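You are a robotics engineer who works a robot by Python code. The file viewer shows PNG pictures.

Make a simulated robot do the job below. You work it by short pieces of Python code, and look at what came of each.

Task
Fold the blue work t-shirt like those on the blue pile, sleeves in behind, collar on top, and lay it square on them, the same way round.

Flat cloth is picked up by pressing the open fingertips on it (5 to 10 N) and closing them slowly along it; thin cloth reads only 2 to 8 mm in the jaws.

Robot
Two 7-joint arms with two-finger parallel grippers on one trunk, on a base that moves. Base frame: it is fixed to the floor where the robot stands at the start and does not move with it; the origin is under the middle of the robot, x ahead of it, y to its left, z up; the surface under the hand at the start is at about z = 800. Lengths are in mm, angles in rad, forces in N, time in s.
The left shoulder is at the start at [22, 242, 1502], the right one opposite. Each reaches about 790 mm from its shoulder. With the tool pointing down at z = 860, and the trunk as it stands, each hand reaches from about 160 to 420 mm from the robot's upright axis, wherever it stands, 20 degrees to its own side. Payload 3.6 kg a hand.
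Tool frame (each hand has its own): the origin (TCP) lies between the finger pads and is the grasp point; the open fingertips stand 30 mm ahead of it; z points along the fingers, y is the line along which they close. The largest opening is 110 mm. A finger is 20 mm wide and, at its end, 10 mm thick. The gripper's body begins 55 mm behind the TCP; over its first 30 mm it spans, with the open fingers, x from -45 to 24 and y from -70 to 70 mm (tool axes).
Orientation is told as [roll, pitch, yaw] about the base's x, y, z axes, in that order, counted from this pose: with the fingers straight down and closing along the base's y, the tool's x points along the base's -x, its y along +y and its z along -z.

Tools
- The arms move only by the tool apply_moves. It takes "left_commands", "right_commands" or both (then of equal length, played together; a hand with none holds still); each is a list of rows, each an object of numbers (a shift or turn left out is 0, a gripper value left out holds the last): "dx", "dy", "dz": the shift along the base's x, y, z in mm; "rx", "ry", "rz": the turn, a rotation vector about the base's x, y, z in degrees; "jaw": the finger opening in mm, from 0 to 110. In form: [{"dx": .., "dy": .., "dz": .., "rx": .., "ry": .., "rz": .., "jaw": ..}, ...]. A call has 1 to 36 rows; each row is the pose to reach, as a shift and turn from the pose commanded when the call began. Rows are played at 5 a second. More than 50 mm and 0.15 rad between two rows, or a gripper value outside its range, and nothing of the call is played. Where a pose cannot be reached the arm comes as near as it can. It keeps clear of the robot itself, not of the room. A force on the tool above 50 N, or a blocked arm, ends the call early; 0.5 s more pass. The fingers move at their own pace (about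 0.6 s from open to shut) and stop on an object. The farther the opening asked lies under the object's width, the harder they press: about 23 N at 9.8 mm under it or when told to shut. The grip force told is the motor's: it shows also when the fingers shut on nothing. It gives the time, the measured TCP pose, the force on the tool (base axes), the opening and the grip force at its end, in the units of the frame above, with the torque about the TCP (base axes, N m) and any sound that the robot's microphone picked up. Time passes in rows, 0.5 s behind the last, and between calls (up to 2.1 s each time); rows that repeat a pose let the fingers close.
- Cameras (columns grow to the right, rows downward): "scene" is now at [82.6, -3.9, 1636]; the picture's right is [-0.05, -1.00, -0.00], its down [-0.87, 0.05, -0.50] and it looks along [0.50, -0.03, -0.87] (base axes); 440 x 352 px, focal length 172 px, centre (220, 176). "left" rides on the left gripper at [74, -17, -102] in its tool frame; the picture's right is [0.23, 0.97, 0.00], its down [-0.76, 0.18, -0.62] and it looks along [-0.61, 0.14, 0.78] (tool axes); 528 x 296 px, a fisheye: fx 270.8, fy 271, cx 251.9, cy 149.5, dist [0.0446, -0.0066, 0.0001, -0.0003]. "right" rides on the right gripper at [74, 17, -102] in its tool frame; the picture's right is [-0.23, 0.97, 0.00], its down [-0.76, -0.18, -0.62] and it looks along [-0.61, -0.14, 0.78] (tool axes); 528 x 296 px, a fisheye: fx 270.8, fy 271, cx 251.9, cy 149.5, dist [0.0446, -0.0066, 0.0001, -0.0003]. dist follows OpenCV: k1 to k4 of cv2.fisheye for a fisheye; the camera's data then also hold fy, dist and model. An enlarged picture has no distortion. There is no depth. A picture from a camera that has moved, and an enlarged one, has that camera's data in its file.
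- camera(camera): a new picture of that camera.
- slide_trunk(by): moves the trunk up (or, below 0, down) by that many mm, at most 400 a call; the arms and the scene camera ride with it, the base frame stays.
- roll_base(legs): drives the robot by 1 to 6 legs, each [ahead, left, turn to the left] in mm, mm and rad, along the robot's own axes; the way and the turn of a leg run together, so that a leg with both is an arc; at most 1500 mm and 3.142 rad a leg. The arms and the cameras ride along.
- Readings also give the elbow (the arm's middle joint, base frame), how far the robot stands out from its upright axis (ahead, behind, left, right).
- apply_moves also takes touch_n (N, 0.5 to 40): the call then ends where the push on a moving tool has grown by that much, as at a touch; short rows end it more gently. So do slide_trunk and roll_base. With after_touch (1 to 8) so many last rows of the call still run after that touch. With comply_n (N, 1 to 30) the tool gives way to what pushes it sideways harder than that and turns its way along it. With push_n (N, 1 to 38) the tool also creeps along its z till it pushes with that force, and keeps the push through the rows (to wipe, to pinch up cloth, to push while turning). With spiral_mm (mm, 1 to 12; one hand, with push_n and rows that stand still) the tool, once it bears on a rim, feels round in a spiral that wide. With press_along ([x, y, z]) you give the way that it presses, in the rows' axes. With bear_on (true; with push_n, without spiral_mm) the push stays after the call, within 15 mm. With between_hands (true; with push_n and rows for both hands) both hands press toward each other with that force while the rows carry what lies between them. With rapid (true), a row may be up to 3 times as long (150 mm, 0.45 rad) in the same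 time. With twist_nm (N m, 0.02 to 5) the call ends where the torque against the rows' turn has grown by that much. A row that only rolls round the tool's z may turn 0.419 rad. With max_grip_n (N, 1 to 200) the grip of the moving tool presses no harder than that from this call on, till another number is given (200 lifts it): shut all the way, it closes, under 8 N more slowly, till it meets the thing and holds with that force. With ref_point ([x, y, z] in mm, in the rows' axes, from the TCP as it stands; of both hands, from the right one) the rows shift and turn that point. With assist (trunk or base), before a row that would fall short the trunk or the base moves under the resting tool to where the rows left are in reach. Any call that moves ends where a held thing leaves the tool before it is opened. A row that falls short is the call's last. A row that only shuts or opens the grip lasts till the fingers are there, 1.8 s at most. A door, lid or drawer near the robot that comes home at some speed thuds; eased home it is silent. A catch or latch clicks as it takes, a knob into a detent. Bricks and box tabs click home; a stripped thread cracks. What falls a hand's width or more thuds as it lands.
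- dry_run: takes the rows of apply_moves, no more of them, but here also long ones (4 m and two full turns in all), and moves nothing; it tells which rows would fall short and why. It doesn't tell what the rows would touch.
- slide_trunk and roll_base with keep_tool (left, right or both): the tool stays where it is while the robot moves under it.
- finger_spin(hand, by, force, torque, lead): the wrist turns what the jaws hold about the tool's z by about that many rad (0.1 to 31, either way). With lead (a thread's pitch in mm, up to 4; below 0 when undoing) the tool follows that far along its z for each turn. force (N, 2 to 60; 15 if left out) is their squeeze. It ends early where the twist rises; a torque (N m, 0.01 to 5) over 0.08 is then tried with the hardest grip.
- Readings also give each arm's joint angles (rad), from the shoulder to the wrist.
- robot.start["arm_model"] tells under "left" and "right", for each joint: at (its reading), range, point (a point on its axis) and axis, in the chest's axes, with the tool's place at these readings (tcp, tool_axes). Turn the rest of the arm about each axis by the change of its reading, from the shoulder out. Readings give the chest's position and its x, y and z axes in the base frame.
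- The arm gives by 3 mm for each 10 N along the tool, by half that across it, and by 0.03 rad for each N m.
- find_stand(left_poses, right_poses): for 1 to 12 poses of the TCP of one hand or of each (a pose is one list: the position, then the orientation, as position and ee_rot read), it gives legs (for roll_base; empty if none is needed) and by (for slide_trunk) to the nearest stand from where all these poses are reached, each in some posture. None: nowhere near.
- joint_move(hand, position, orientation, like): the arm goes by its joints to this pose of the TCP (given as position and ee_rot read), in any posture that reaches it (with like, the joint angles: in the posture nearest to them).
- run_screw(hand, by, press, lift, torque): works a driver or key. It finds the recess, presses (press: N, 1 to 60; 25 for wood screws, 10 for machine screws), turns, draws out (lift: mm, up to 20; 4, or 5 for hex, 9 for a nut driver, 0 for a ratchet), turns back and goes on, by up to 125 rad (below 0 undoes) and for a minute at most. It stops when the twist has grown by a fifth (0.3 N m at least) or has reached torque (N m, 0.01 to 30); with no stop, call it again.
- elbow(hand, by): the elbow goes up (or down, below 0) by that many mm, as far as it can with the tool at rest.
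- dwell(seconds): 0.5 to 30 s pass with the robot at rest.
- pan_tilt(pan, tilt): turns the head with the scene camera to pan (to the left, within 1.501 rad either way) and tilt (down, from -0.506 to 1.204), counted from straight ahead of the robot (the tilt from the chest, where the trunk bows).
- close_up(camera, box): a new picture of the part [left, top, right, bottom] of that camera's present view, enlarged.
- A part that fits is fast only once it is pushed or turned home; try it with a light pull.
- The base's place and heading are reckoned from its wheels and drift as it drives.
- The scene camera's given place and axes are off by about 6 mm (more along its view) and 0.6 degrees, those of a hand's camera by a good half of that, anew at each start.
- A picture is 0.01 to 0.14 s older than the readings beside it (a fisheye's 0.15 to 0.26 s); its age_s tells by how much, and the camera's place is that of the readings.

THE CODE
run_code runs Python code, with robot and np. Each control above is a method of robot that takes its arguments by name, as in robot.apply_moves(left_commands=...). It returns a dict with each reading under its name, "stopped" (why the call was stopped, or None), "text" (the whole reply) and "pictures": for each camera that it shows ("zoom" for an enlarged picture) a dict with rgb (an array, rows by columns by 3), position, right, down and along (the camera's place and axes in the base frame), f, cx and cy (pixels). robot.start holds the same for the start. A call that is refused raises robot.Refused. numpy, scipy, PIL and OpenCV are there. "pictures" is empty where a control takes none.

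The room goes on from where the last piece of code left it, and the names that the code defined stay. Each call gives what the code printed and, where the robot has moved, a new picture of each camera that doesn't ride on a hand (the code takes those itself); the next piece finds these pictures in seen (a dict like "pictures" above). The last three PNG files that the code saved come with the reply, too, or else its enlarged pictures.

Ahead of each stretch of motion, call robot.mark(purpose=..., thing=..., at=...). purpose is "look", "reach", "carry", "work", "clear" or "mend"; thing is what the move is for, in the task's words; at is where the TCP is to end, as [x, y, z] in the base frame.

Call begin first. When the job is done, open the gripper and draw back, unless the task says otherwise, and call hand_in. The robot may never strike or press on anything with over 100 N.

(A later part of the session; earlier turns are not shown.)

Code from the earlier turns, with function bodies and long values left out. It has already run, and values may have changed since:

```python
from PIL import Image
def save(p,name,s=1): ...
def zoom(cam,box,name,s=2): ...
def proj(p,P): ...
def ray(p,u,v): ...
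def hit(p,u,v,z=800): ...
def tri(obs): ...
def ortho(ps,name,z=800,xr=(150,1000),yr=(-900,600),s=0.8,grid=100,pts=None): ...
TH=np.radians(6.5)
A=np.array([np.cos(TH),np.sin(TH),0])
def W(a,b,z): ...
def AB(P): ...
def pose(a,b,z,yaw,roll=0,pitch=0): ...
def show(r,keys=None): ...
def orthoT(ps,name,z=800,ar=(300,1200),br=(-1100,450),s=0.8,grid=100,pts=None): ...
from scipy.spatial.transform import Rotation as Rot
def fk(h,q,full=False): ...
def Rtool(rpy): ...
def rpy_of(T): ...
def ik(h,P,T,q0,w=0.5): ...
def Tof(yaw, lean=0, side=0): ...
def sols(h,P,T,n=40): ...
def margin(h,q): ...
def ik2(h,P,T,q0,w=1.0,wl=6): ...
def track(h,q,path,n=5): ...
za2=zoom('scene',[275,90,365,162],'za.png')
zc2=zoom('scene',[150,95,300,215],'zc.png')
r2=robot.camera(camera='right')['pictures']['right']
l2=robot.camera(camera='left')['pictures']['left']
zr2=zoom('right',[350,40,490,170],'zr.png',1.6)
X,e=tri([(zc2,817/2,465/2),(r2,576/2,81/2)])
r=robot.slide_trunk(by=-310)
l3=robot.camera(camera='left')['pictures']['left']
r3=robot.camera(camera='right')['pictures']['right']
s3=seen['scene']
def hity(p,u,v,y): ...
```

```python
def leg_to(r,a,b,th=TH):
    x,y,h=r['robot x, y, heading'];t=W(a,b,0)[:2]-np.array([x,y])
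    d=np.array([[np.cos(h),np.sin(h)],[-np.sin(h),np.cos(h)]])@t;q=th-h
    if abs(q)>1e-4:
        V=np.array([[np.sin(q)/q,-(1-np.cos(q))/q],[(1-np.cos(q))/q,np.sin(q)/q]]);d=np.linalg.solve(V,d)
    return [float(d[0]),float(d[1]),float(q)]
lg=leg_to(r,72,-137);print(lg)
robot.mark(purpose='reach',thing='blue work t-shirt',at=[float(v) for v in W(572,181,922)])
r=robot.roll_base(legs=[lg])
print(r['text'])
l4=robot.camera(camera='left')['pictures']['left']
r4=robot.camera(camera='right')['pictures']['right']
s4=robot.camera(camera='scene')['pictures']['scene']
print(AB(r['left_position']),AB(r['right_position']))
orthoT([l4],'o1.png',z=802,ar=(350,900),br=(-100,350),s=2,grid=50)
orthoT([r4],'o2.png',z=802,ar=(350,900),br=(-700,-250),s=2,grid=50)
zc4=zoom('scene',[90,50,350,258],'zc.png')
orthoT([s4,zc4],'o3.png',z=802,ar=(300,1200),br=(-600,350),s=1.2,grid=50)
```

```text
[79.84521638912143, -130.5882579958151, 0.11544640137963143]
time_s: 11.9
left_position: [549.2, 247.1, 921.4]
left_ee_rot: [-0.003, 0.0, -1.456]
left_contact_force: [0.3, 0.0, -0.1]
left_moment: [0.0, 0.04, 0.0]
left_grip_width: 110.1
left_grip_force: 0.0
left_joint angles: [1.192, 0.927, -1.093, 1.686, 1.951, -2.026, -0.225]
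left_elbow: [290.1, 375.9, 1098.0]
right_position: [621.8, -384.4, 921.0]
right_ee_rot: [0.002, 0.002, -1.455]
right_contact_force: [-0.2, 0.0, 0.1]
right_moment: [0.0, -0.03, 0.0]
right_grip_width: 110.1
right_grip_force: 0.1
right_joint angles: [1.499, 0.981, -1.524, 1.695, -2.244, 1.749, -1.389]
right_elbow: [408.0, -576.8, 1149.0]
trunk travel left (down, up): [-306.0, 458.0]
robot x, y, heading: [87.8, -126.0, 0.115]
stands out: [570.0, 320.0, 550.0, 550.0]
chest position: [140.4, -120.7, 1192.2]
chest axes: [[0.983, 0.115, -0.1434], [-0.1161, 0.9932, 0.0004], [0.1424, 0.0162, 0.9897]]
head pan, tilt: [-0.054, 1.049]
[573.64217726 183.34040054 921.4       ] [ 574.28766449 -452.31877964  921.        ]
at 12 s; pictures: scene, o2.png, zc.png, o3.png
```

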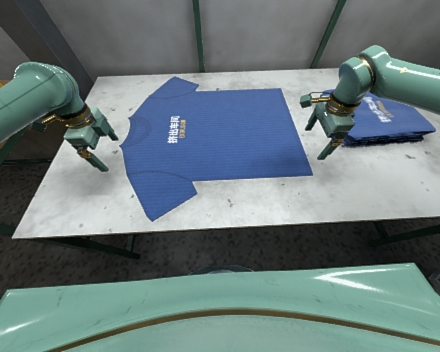

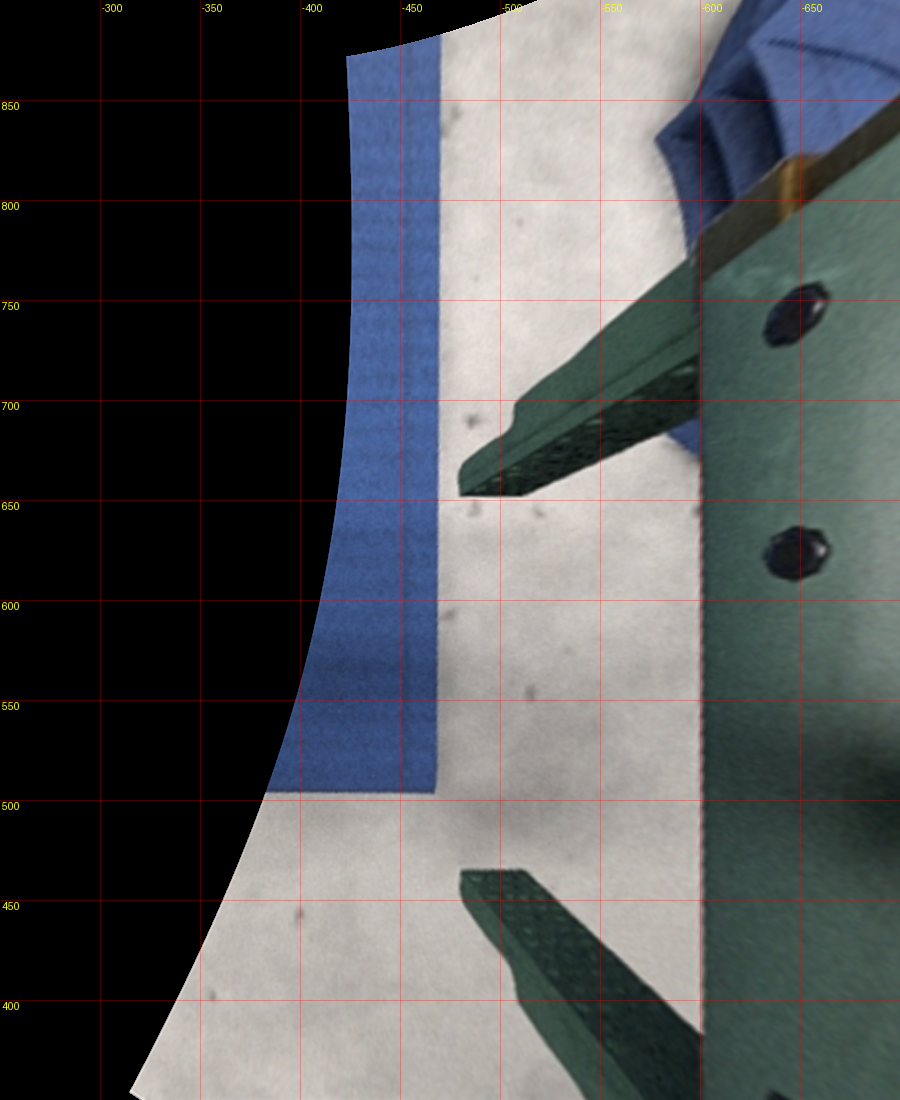

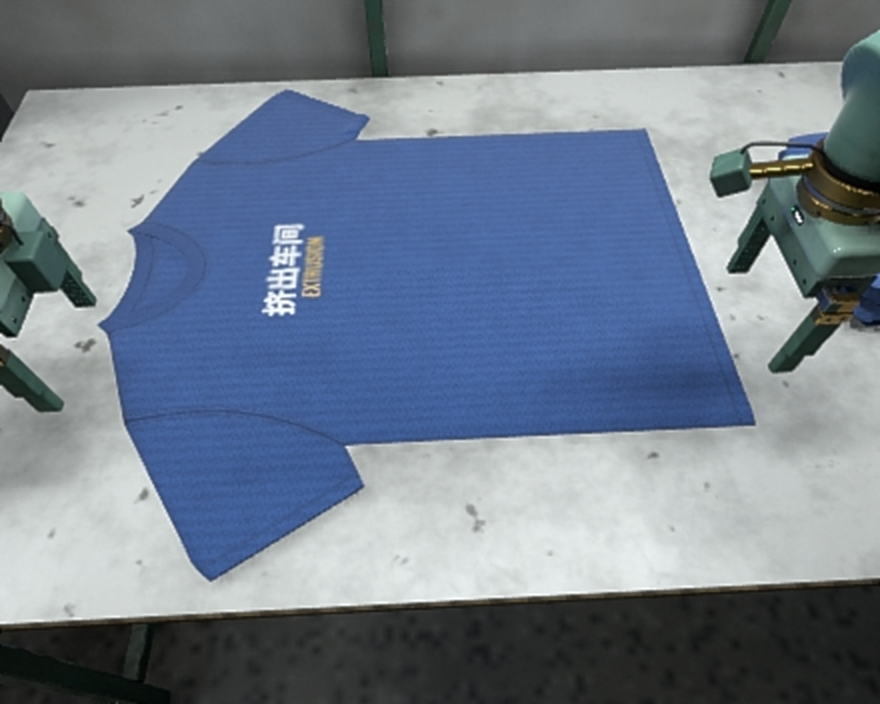

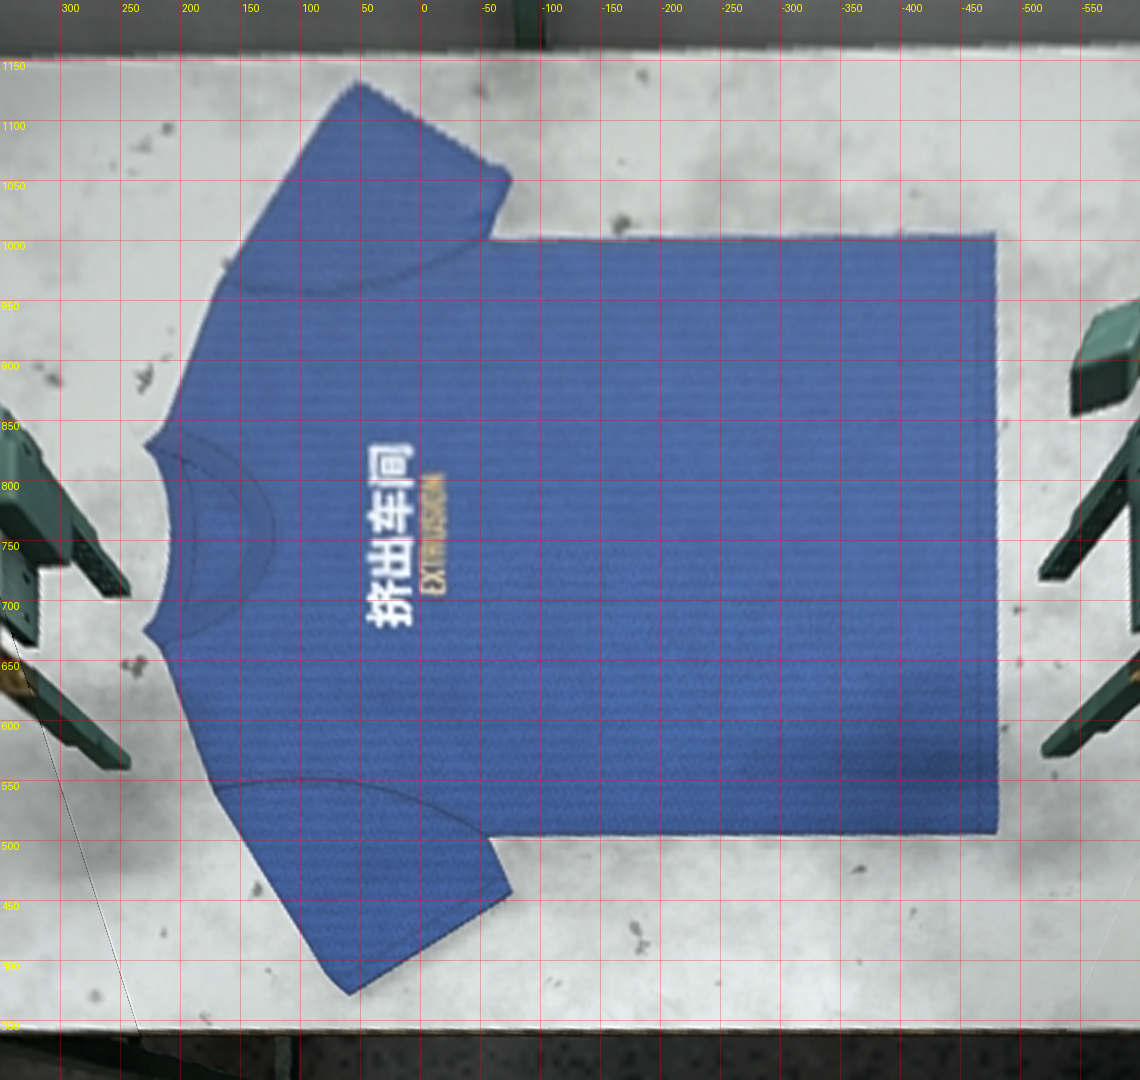

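View /workdir/runs/start0/o1.png

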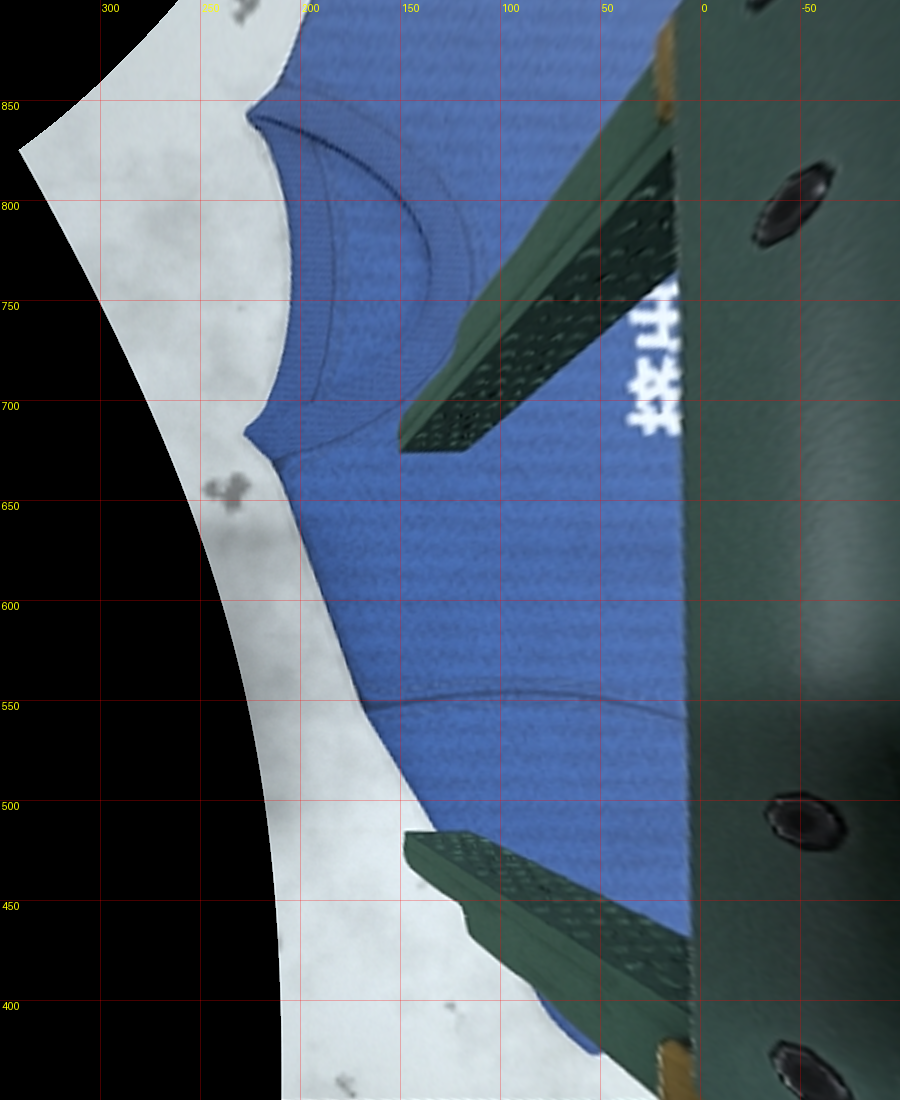

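```python
ST={'r':r}
def cur(h):
    r=ST['r'];return AB(r[h+'_position']),Rtool(r[h+'_ee_rot'])
RT=Rot.from_euler('z',TH).as_matrix()
def TT(yaw,lean=0,side=0): return RT@Tof(yaw,lean,side)
def rows(h,wps,start=None):
    # wps: list of (abz, T, jaw) absolute, one per row
    P0,T0=start or cur(h);out=[]
    for P,T,j in wps:
        d=W(*(np.asarray(P,float)-P0));rv=np.degrees(Rot.from_matrix(T@T0.T).as_rotvec())
        o=dict(dx=d[0],dy=d[1],dz=d[2],rx=rv[0],ry=rv[1],rz=rv[2])
        if j is not None:o['jaw']=j
        out.append({k:float(v) for k,v in o.items()})
    return out
def seg(p0,p1,n,ease=False):
    out=[]
    for s in np.linspace(0,1,n+1)[1:]:
        if ease: s=s*s*(3-2*s)
        P=np.asarray(p0[0],float)*(1-s)+np.asarray(p1[0],float)*s
        T=Rot.from_rotvec(Rot.from_matrix(p1[1]@p0[1].T).as_rotvec()*s).as_matrix()@p0[1]
        j=None if p1[2] is None else (p1[2] if p0[2] is None else p0[2]*(1-s)+p1[2]*s)
        out.append((P,T,j))
    return out
def chain(h,keys,j0=None):
    P,T=cur(h);prev=(P,T,j0);out=[]
    for k in keys:
        p=(k[0],k[1],k[2]);out+=seg(prev,p,k[3],len(k)>4 and k[4]);prev=p
    return out
def rep(r):
    ST['r']=r
    print('t',r['time_s'],'stopped',r['stopped'])
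    for h in('left','right'):
        print(' ',h,AB(r[h+'_position']).round(1),r[h+'_ee_rot'],'F',AB(r[h+'_contact_force']).round(1),'jaw',r[h+'_grip_width'],r[h+'_grip_force'],np.round(r[h+'_joint angles'],2))
    for l in r['text'].split('\n'):
        if not l.startswith(('left_','right_','time_s','trunk travel','robot x','stands','chest','head')): print('  >',l)
def go(L=None,R=None,dry=False,**kw):
    a={}
    if L is not None:a['left_commands']=rows('left',L)
    if R is not None:a['right_commands']=rows('right',R)
    if dry: print(robot.dry_run(**a)['text']);return
    r=robot.apply_moves(**a,**kw);rep(r);return r
def mk(purpose,thing,abz): robot.mark(purpose=purpose,thing=thing,at=[float(v) for v in W(*abz)])
def cams(tag=''):
    out={}
    for c in('left','right'):
        out[c]=robot.camera(camera=c)['pictures'][c]
    im=np.vstack([out['left']['rgb'],out['right']['rgb']]).astype(np.uint8)
    Image.fromarray(im).resize((1056,1184),Image.LANCZOS).save('hands%s.png'%tag)
    return out
T90=TT(-90)
# check the whole fold path first
go([((615,174,832),T90,None),((670,174,1090),TT(-90,12),None),((405,174,840),TT(-90,12),None),((690,174,832),T90,None),((440,174,1085),T90,None),((700,174,836),T90,None)],
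   [((615,-454,832),T90,None),((670,-454,1090),TT(-90,12),None),((405,-454,840),TT(-90,12),None),((690,-454,832),T90,None),((440,-454,1085),T90,None),((700,-454,836),T90,None)],dry=True)
mk('reach','blue work t-shirt, near fold line',(615,174,835))
L=chain('left',[((612,175,872),T90,60,3),((615,174,846),T90,56,3)],110)
R=chain('right',[((612,-454,872),T90,60,3),((615,-454,846),T90,56,3)],110)
r=go(L,R)
c5=cams()
```

```text
every row is in reach
t 13.5 stopped None
  left [614.8 174.1 846. ] [0.002, -0.002, -1.455] F [0.3 0.2 0.1] jaw 57.0 0.1 [ 1.1   0.74 -1.08  1.39  1.72 -1.86 -0.44]
  right [ 614.4 -453.7  846.4] [0.002, 0.003, -1.455] F [0.  0.  0.4] jaw 57.3 0.0 [ 1.37  0.82 -1.53  1.39 -2.23  1.57 -1.45]
  > left joints allow a turn about the tool's z of: [2.443, -3.491]
  > right joints allow a turn about the tool's z of: [4.712, -1.571]
at 14 s; pictures: scene, hands.png
```

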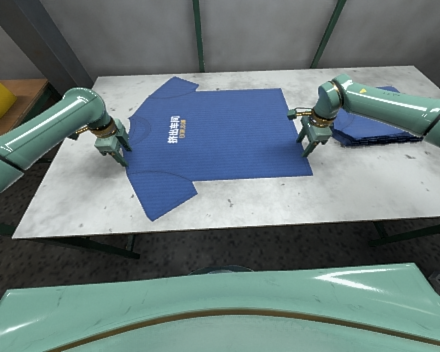

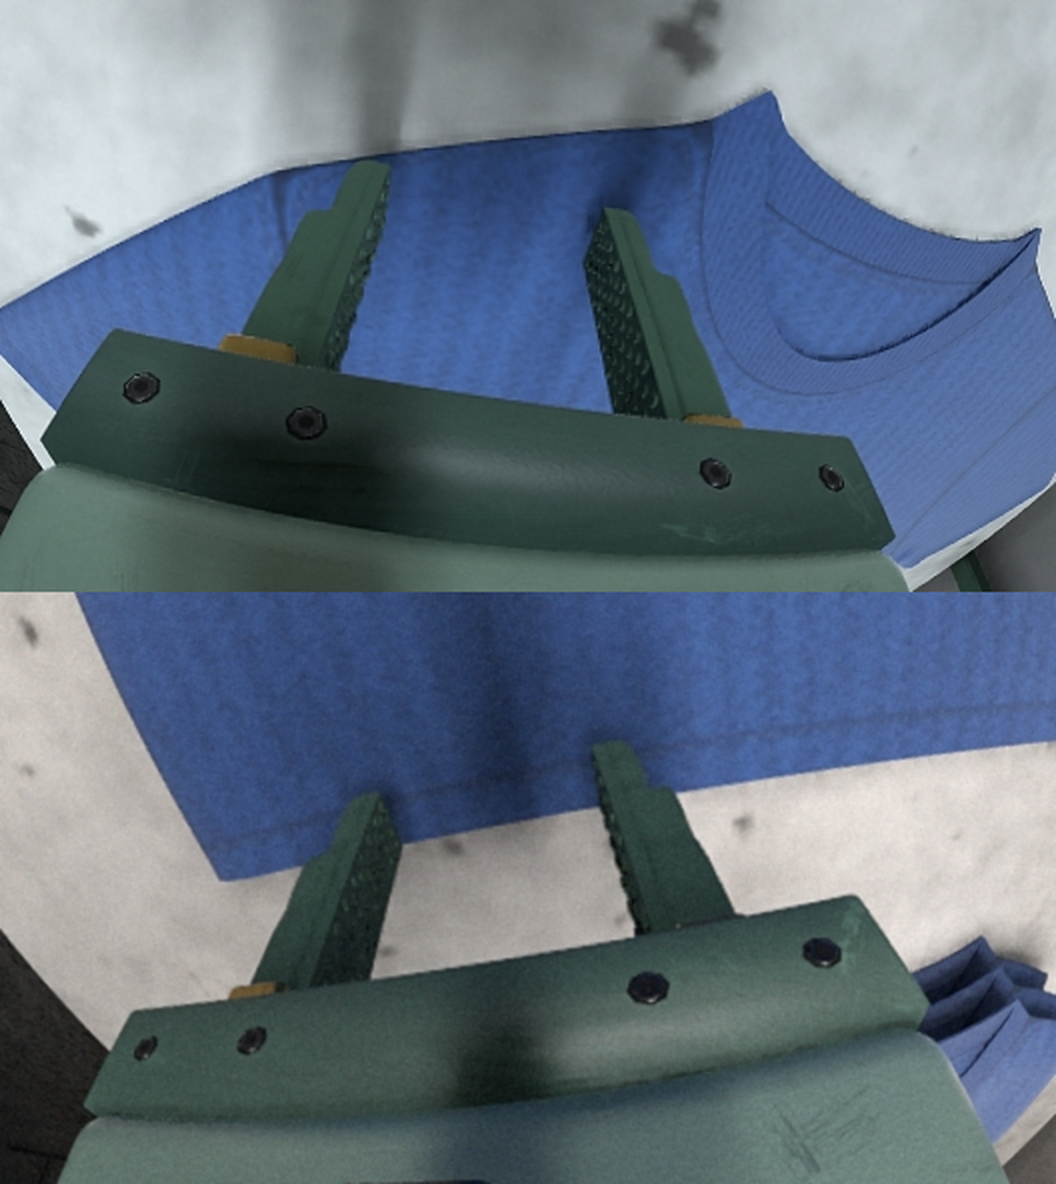

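```python
mk('work','blue work t-shirt, pinch at near fold line',(615,168,832))
L=chain('left',[((615,168,840),T90,56,2)],56)
R=chain('right',[((615,-453,840),T90,56,2)],56)
L+= [L[-1]]*7; R+=[R[-1]]*7
r=go(L,R,push_n=7)
c6=cams()
```

```text
t 16.1 stopped None
  left [614.7 168.6 836.1] [0.003, 0.005, -1.461] F [ 0.4 -0.   7.4] jaw 54.0 0.3 [ 1.09  0.72 -1.08  1.37  1.69 -1.84 -0.45]
  right [ 615.2 -453.6  834. ] [0.002, -0.005, -1.458] F [-1.2  0.   6.3] jaw 54.6 0.5 [ 1.35  0.8  -1.53  1.36 -2.24  1.55 -1.44]
  > left joints allow a turn about the tool's z of: [2.443, -3.491]
  > right joints allow a turn about the tool's z of: [4.712, -1.571]
at 16 s; pictures: scene, hands.png
```

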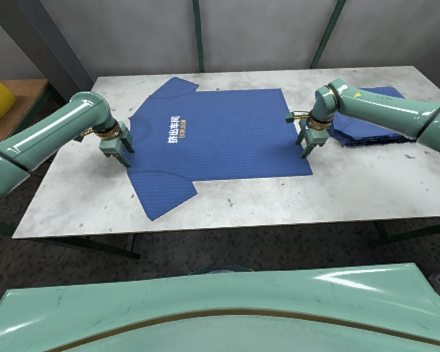

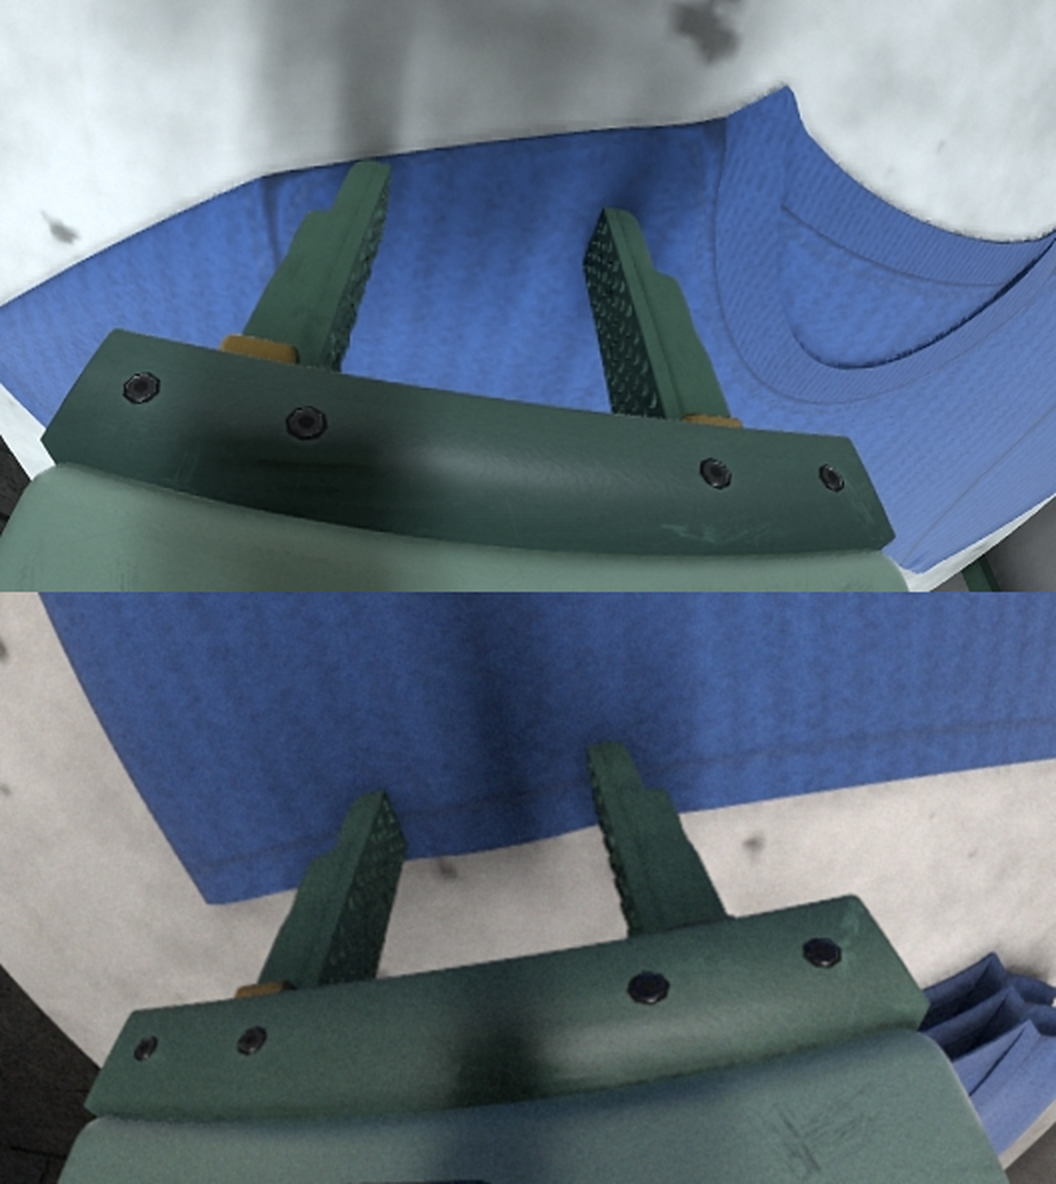

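```python
def pinch(hands=('left','right'),j0=54,push=7,step=4):
    js=list(np.arange(j0-step,12,-step))+[0,0,0]
    a={h+'_commands':[dict(jaw=float(j)) for j in js] for h in hands}
    r=robot.apply_moves(**a,push_n=push);rep(r);return r
r=pinch()
c7=cams()
zc7=zoom('scene',[90,50,350,258],'zc.png')
```

```text
t 25.3 stopped None
  left [614.9 168.7 836.2] [0.005, 0.0, -1.456] F [ 0.3 -0.3  7.2] jaw 7.2 6.0 [ 1.09  0.72 -1.08  1.37  1.69 -1.83 -0.45]
  right [ 615.1 -452.9  834.4] [0.005, -0.002, -1.462] F [0.8 0.  7.1] jaw 4.2 23.4 [ 1.35  0.8  -1.53  1.36 -2.24  1.55 -1.44]
  > left joints allow a turn about the tool's z of: [2.443, -3.491]
  > right joints allow a turn about the tool's z of: [4.712, -1.571]
at 25 s; pictures: scene, hands.png, zc.png
```

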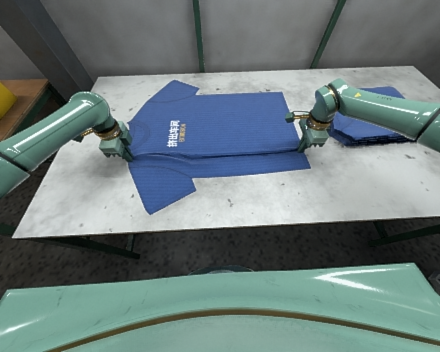

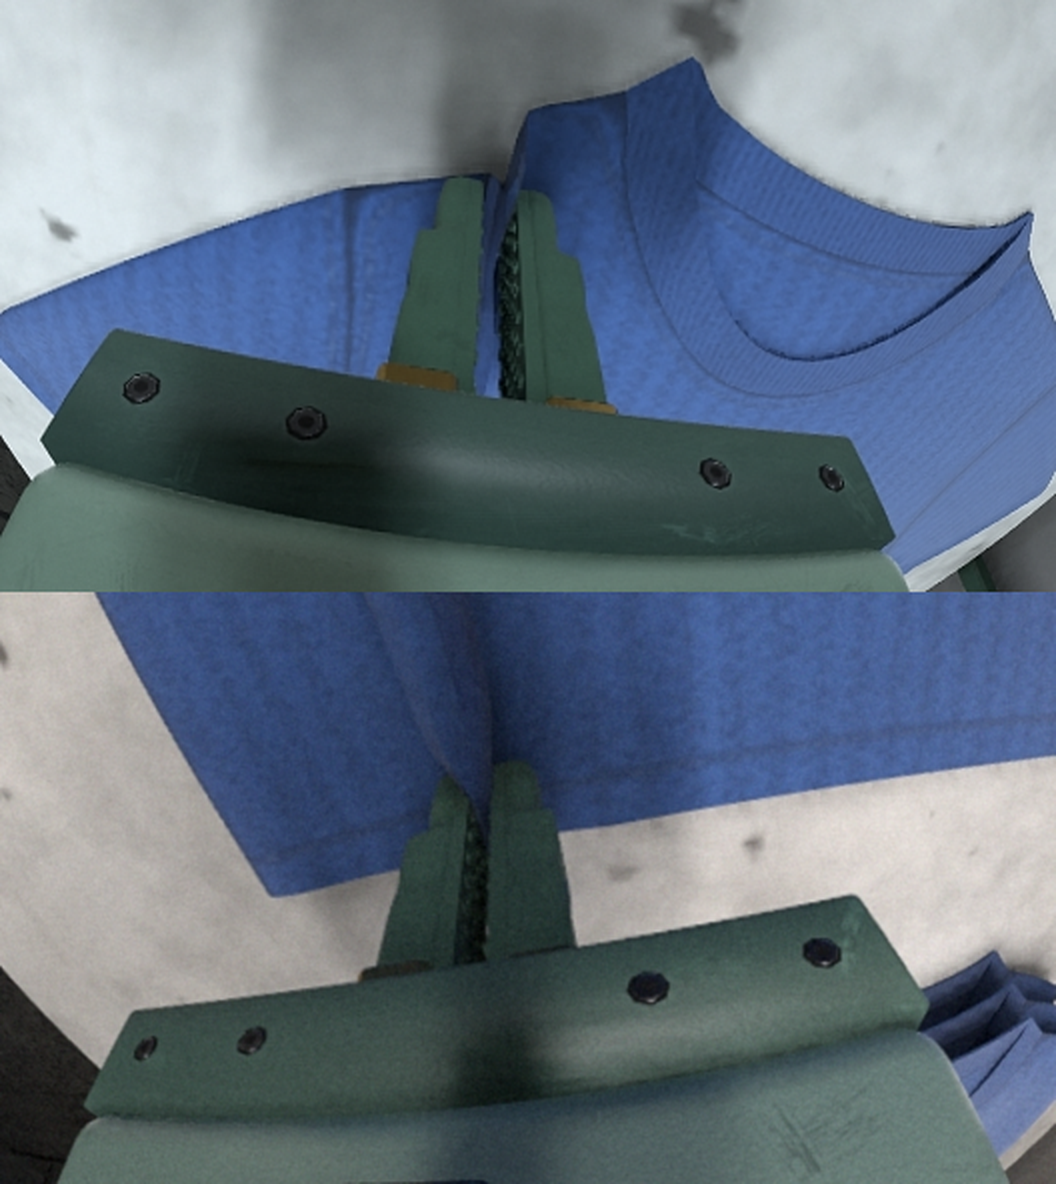

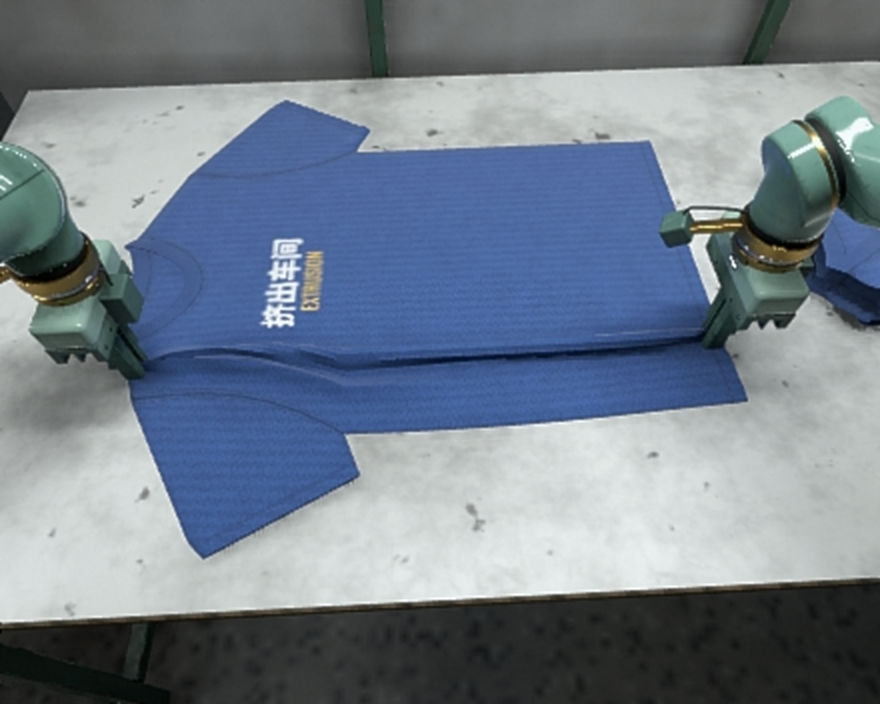

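```python
zoom('left',[205,45,305,145],'za.png',1.6)
zoom('right',[190,40,290,140],'zb.png',1.6)
rr=robot.camera(camera='left');print(rr['text'])
zoom('scene',[275,125,335,185],'zc.png',2)
```

```text
taken
at 25 s; pictures: za.png, zb.png, zc.png
```

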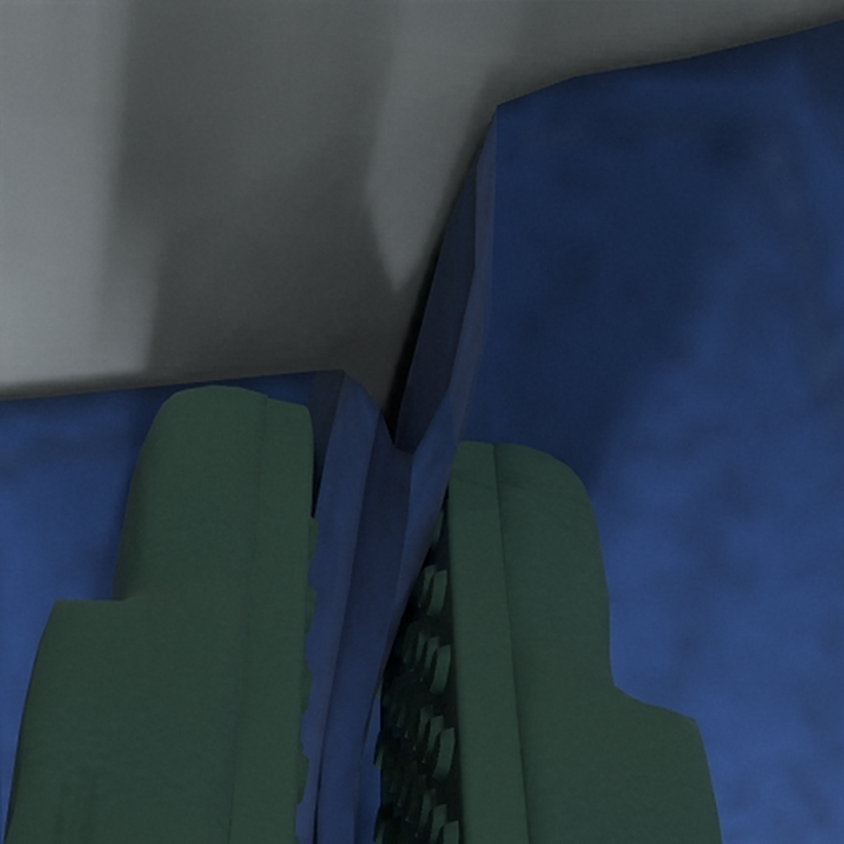

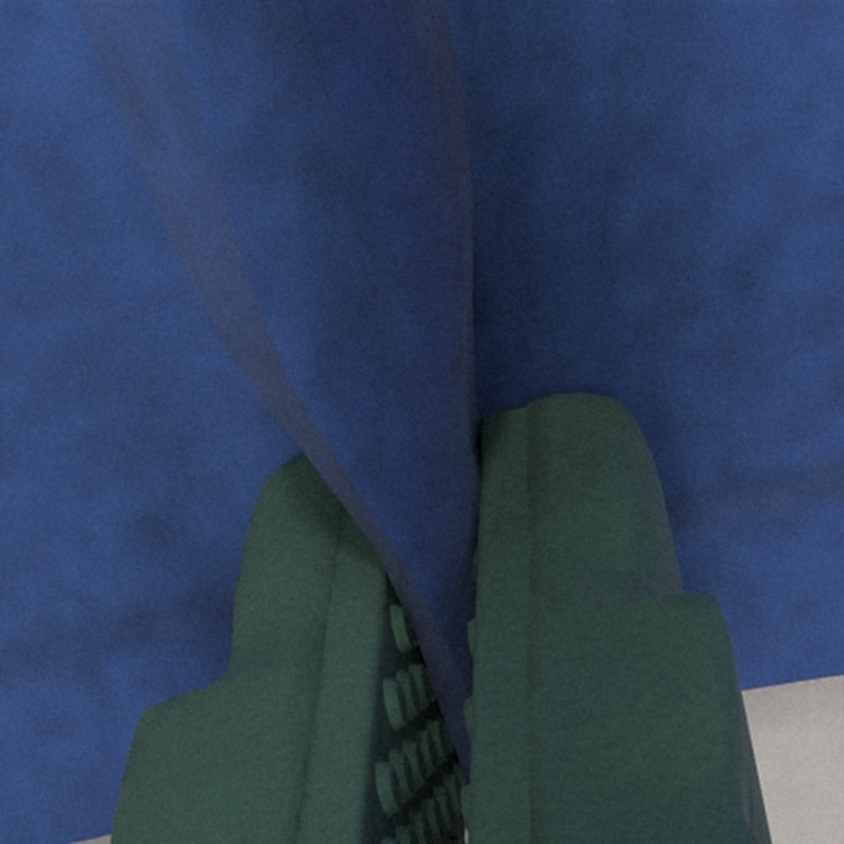

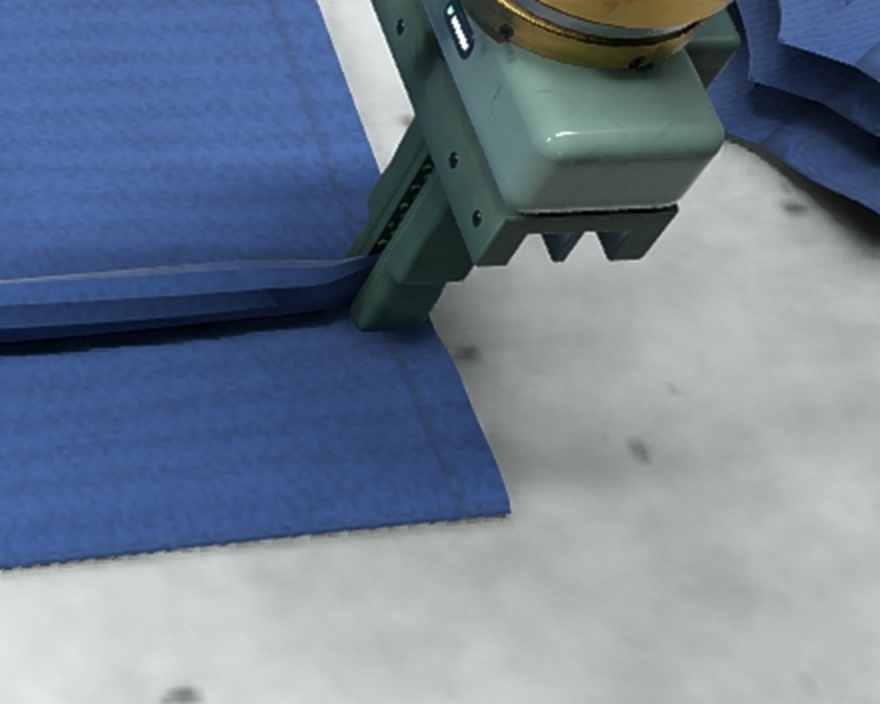

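```python
mk('work','blue work t-shirt, lift near fold line',(640,169,930))
L=chain('left',[((618,169,850),T90,0,2),((640,170,930),T90,0,5)],0)
R=chain('right',[((618,-453,848),T90,0,2),((640,-455,928),T90,0,5)],0)
r=go(L,R)
c8=cams()
zc8=zoom('scene',[90,50,350,258],'zc.png')
```

```text
t 27.2 stopped None
  left [639.4 169.5 927.6] [-0.002, 0.002, -1.466] F [ 0.1 -0.8 -0.3] jaw 6.6 5.1 [ 1.28  0.72 -1.09  1.36  1.92 -2.07 -0.34]
  right [ 639.8 -454.7  924.9] [-0.005, -0.002, -1.454] F [ 0.2  1.  -0.4] jaw 4.2 22.8 [ 1.56  0.8  -1.55  1.34 -2.2   1.75 -1.56]
  > left joints allow a turn about the tool's z of: [2.793, -3.491]
  > right joints allow a turn about the tool's z of: [4.887, -1.396]
at 28 s; pictures: scene, hands.png, zc.png
```

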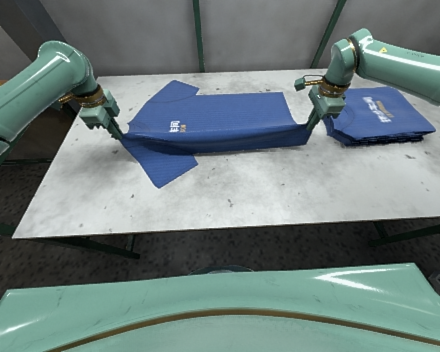

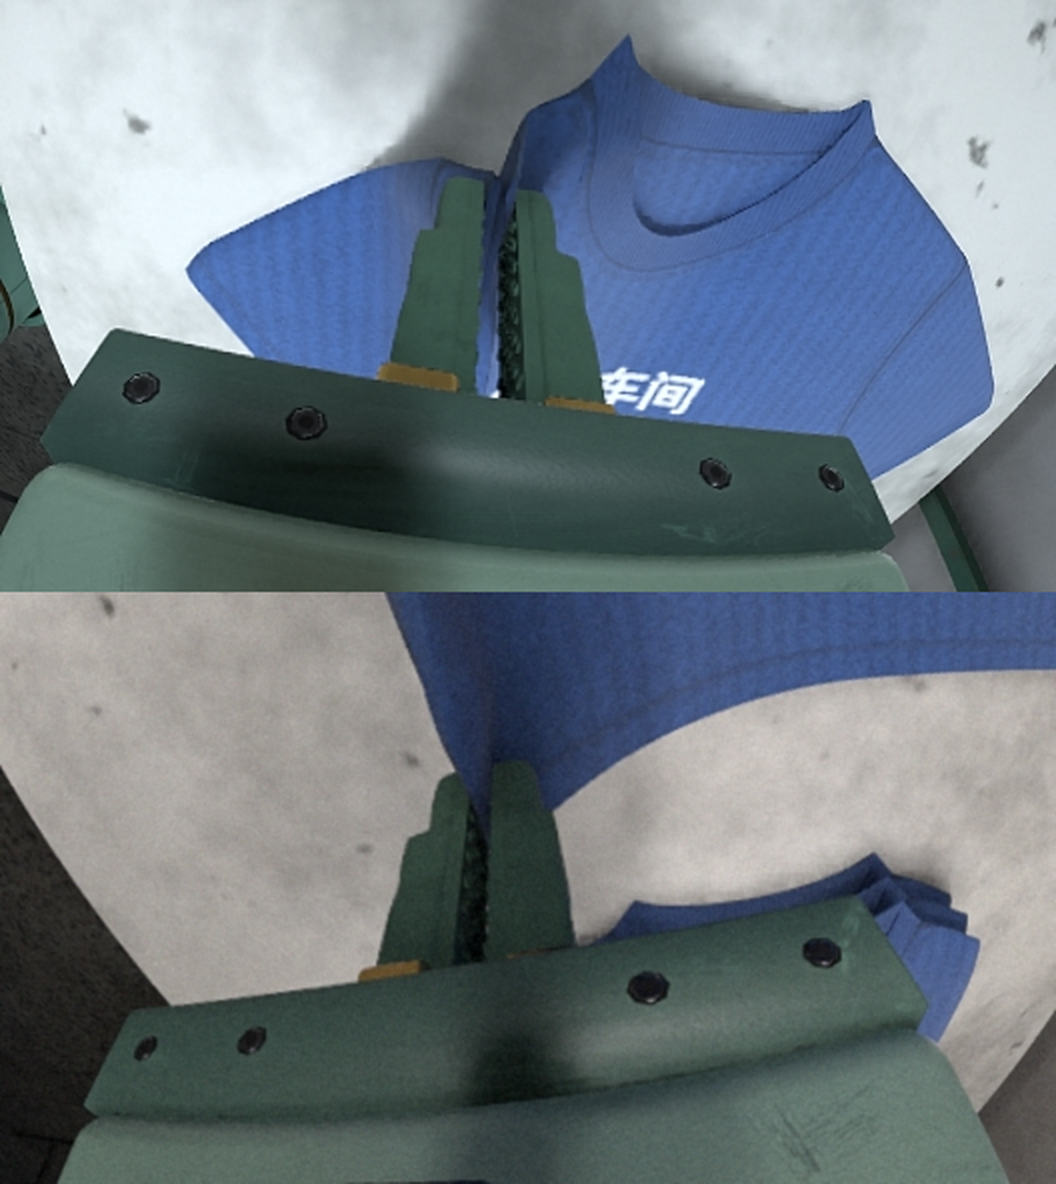

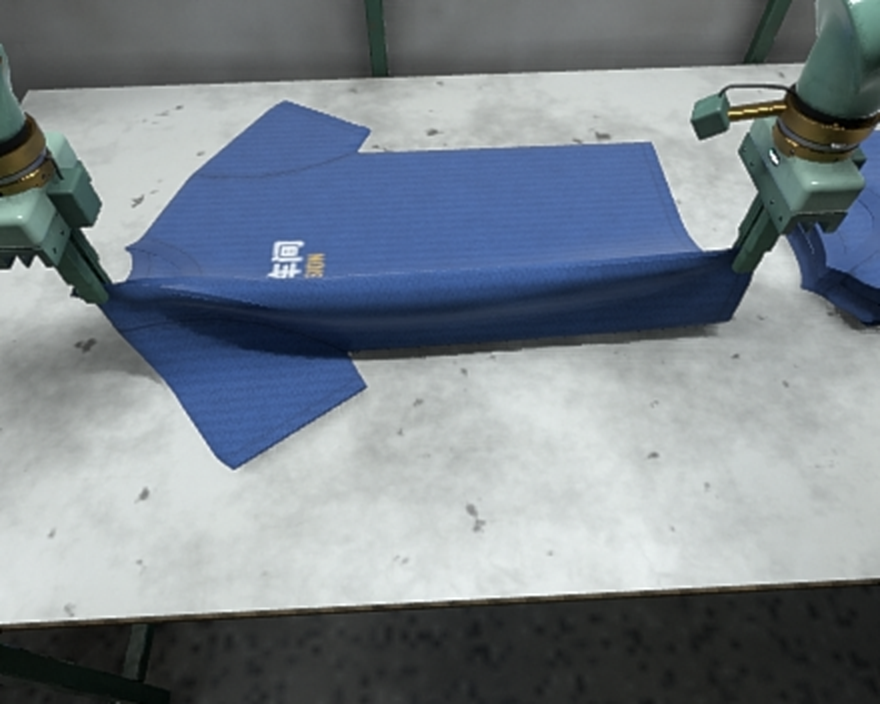

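```python
mk('work','blue work t-shirt, lift until near sleeve hangs free',(675,171,1100))
L=chain('left',[((675,171,1100),TT(-90,6),0,10,True)],0);L+=[L[-1]]*2
R=chain('right',[((675,-457,1098),TT(-90,6),0,10,True)],0);R+=[R[-1]]*2
go(L,R,dry=True)
r=go(L,R)
c9=cams()
zc9=zoom('scene',[70,20,370,260],'zc.png')
```

```text
every row is in reach
t 31.4 stopped None
  left [ 675.2  171.5 1099.3] [0.1, -0.002, -1.454] F [ 0.2 -1.2 -0.8] jaw 6.6 5.2 [ 1.67  0.67 -1.13  1.22  2.21 -2.35 -0.2 ]
  right [ 675.1 -457.5 1097.7] [0.101, 0.002, -1.457] F [-0.1  1.2 -0.5] jaw 4.2 23.1 [ 1.91  0.74 -1.59  1.22 -2.18  2.01 -1.75]
  > left joints allow a turn about the tool's z of: [3.142, -3.491]
  > right joints allow a turn about the tool's z of: [5.061, -1.222]
at 32 s; pictures: scene, hands.png, zc.png
```

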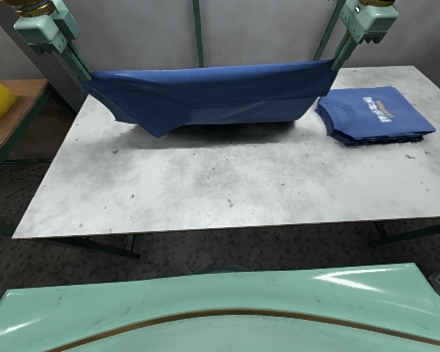

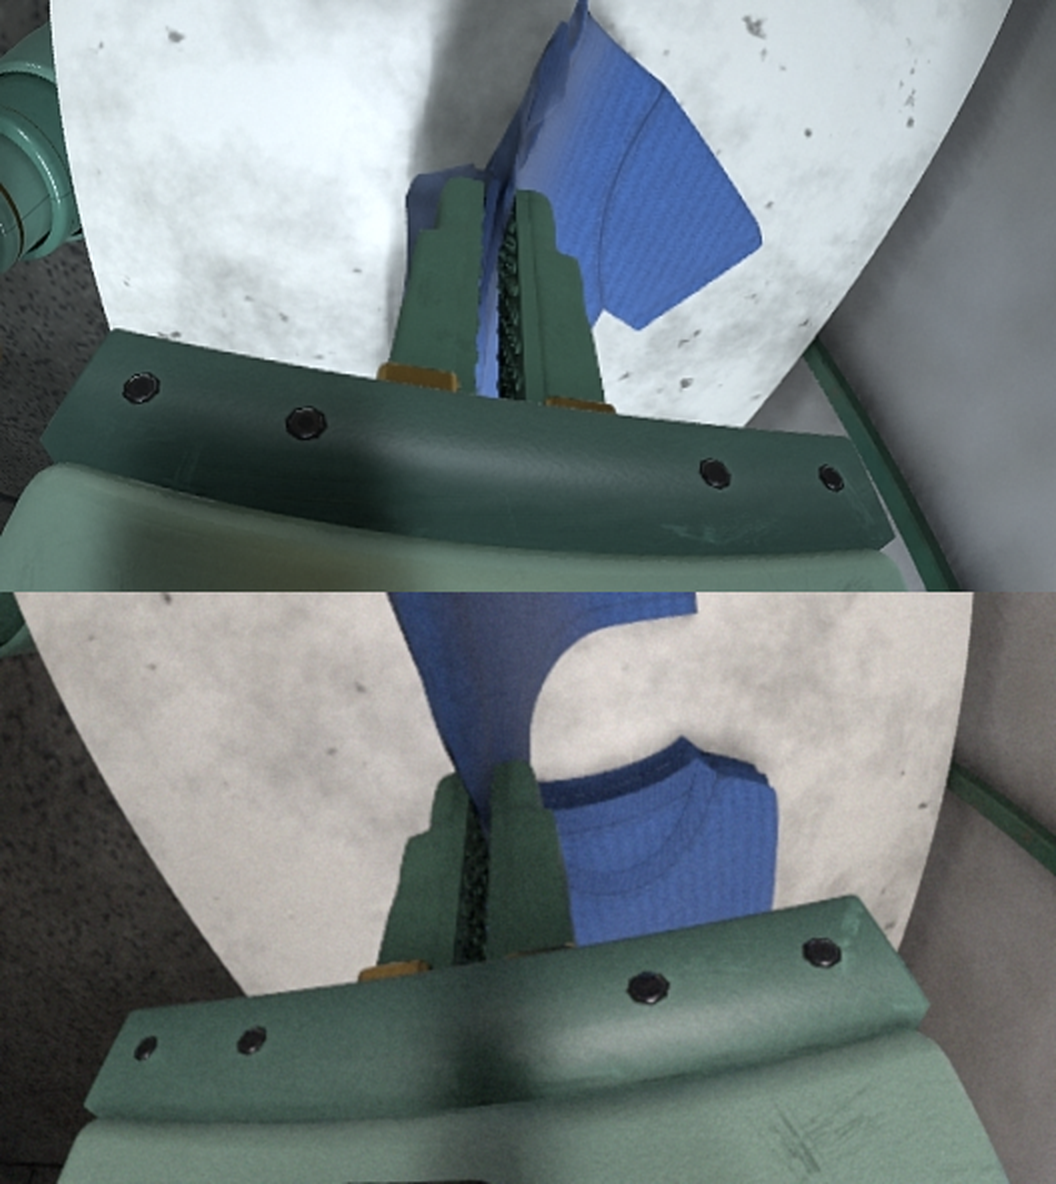

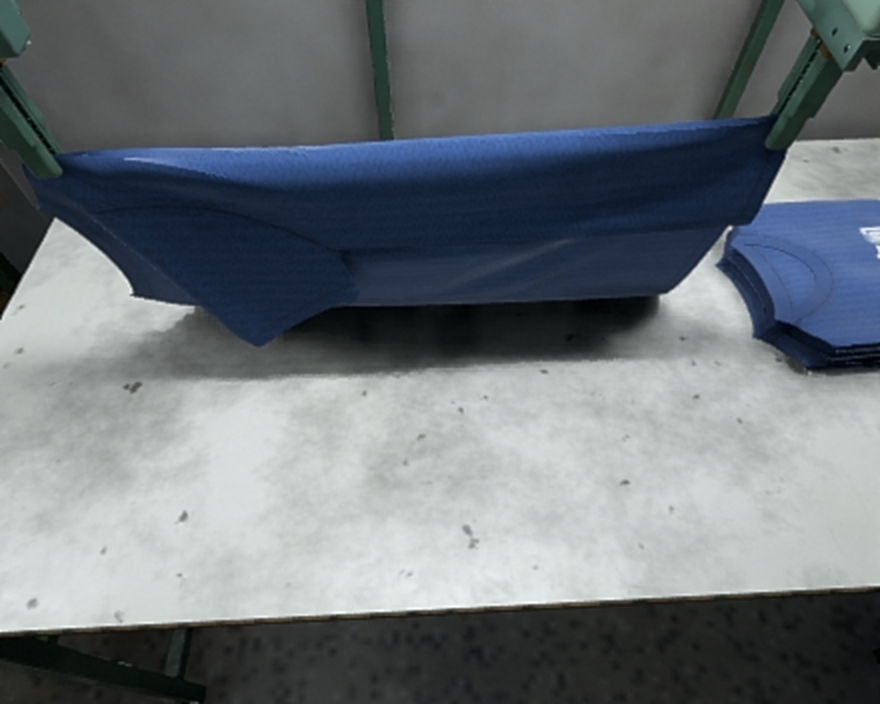

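```python
def hita(p,u,v,a):
    w=ray(p,u,v);o=np.array(p['position']);return AB(o+w*(a-o@A)/(w@A))
for n,(u,v) in dict(tip=(260,346),under=(357,295),armpit=(342,251),mid=(550,238),hem=(755,222),ridge=(420,140)).items():
    print(n,[hita(zc9,u/2,v/2,a).round() for a in (640,660,680)])
zl=zoom('left',[170,50,310,190],'za.png',1.6)
```

```text
tip [array([640.,  52., 874.]), array([660.,  61., 853.]), array([680.,  70., 832.])]
under [array([640., -72., 946.]), array([660., -69., 928.]), array([680., -66., 910.])]
armpit [array([ 640.,  -66., 1001.]), array([660., -62., 985.]), array([680., -59., 970.])]
mid [array([ 640., -266., 1008.]), array([ 660., -272.,  992.]), array([ 680., -278.,  977.])]
hem [array([ 640., -462., 1018.]), array([ 660., -477., 1003.]), array([ 680., -492.,  989.])]
ridge [array([ 640., -144., 1101.]), array([ 660., -145., 1091.]), array([ 680., -145., 1080.])]
at 32 s; pictures: za.png
```

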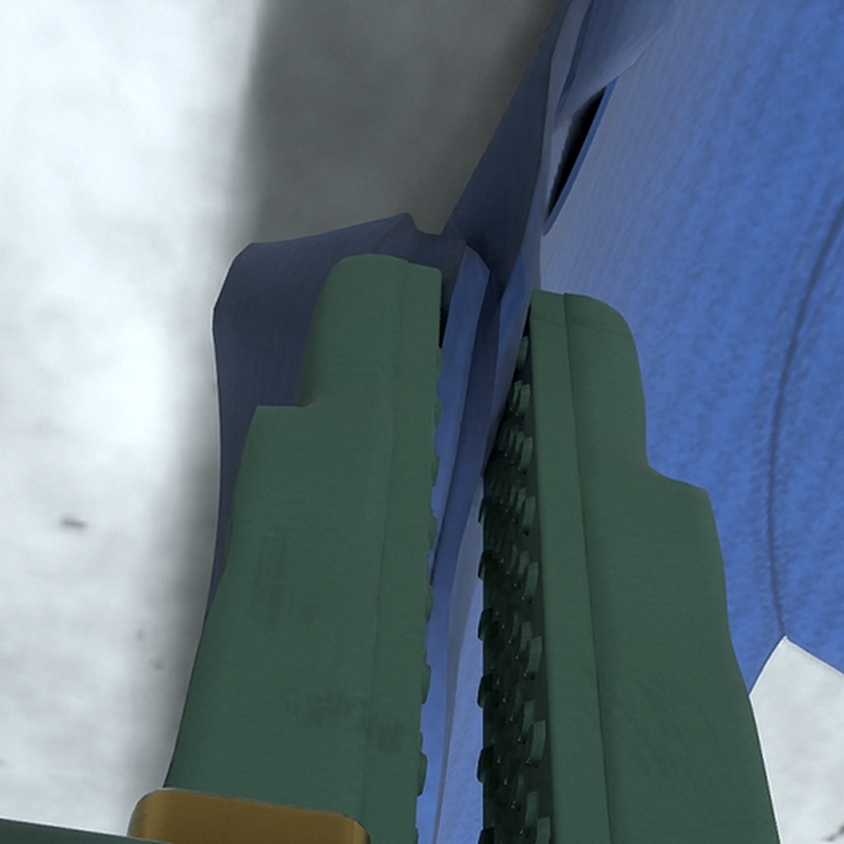

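```python
mk('work','blue work t-shirt, fold near side under',(390,171,845))
def lay(b):
    return [((668,b,1058),TT(-90,7),0,3),((628,b,1040),TT(-90,9),0,3),((565,b,995),TT(-90,12),0,5),((478,b,916),TT(-90,16),0,7),((445,b,896),TT(-90,18),0,3),((400,b,853),TT(-90,20),0,4),((388,b,845),TT(-90,20),0,2)]
L=chain('left',lay(171.5),0);R=chain('right',lay(-457.5),0)
go(L,R,dry=True)
```

```text
right hand would fall short: row 26, 27 (row 26: joint 5 at its end (1 is at the shoulder); short by 9.0 mm and 0.017 rad; another posture of the arm reaches the last pose; with assist the robot looks for a place from which the rows are in reach)
at 32 s; pictures: scene
```

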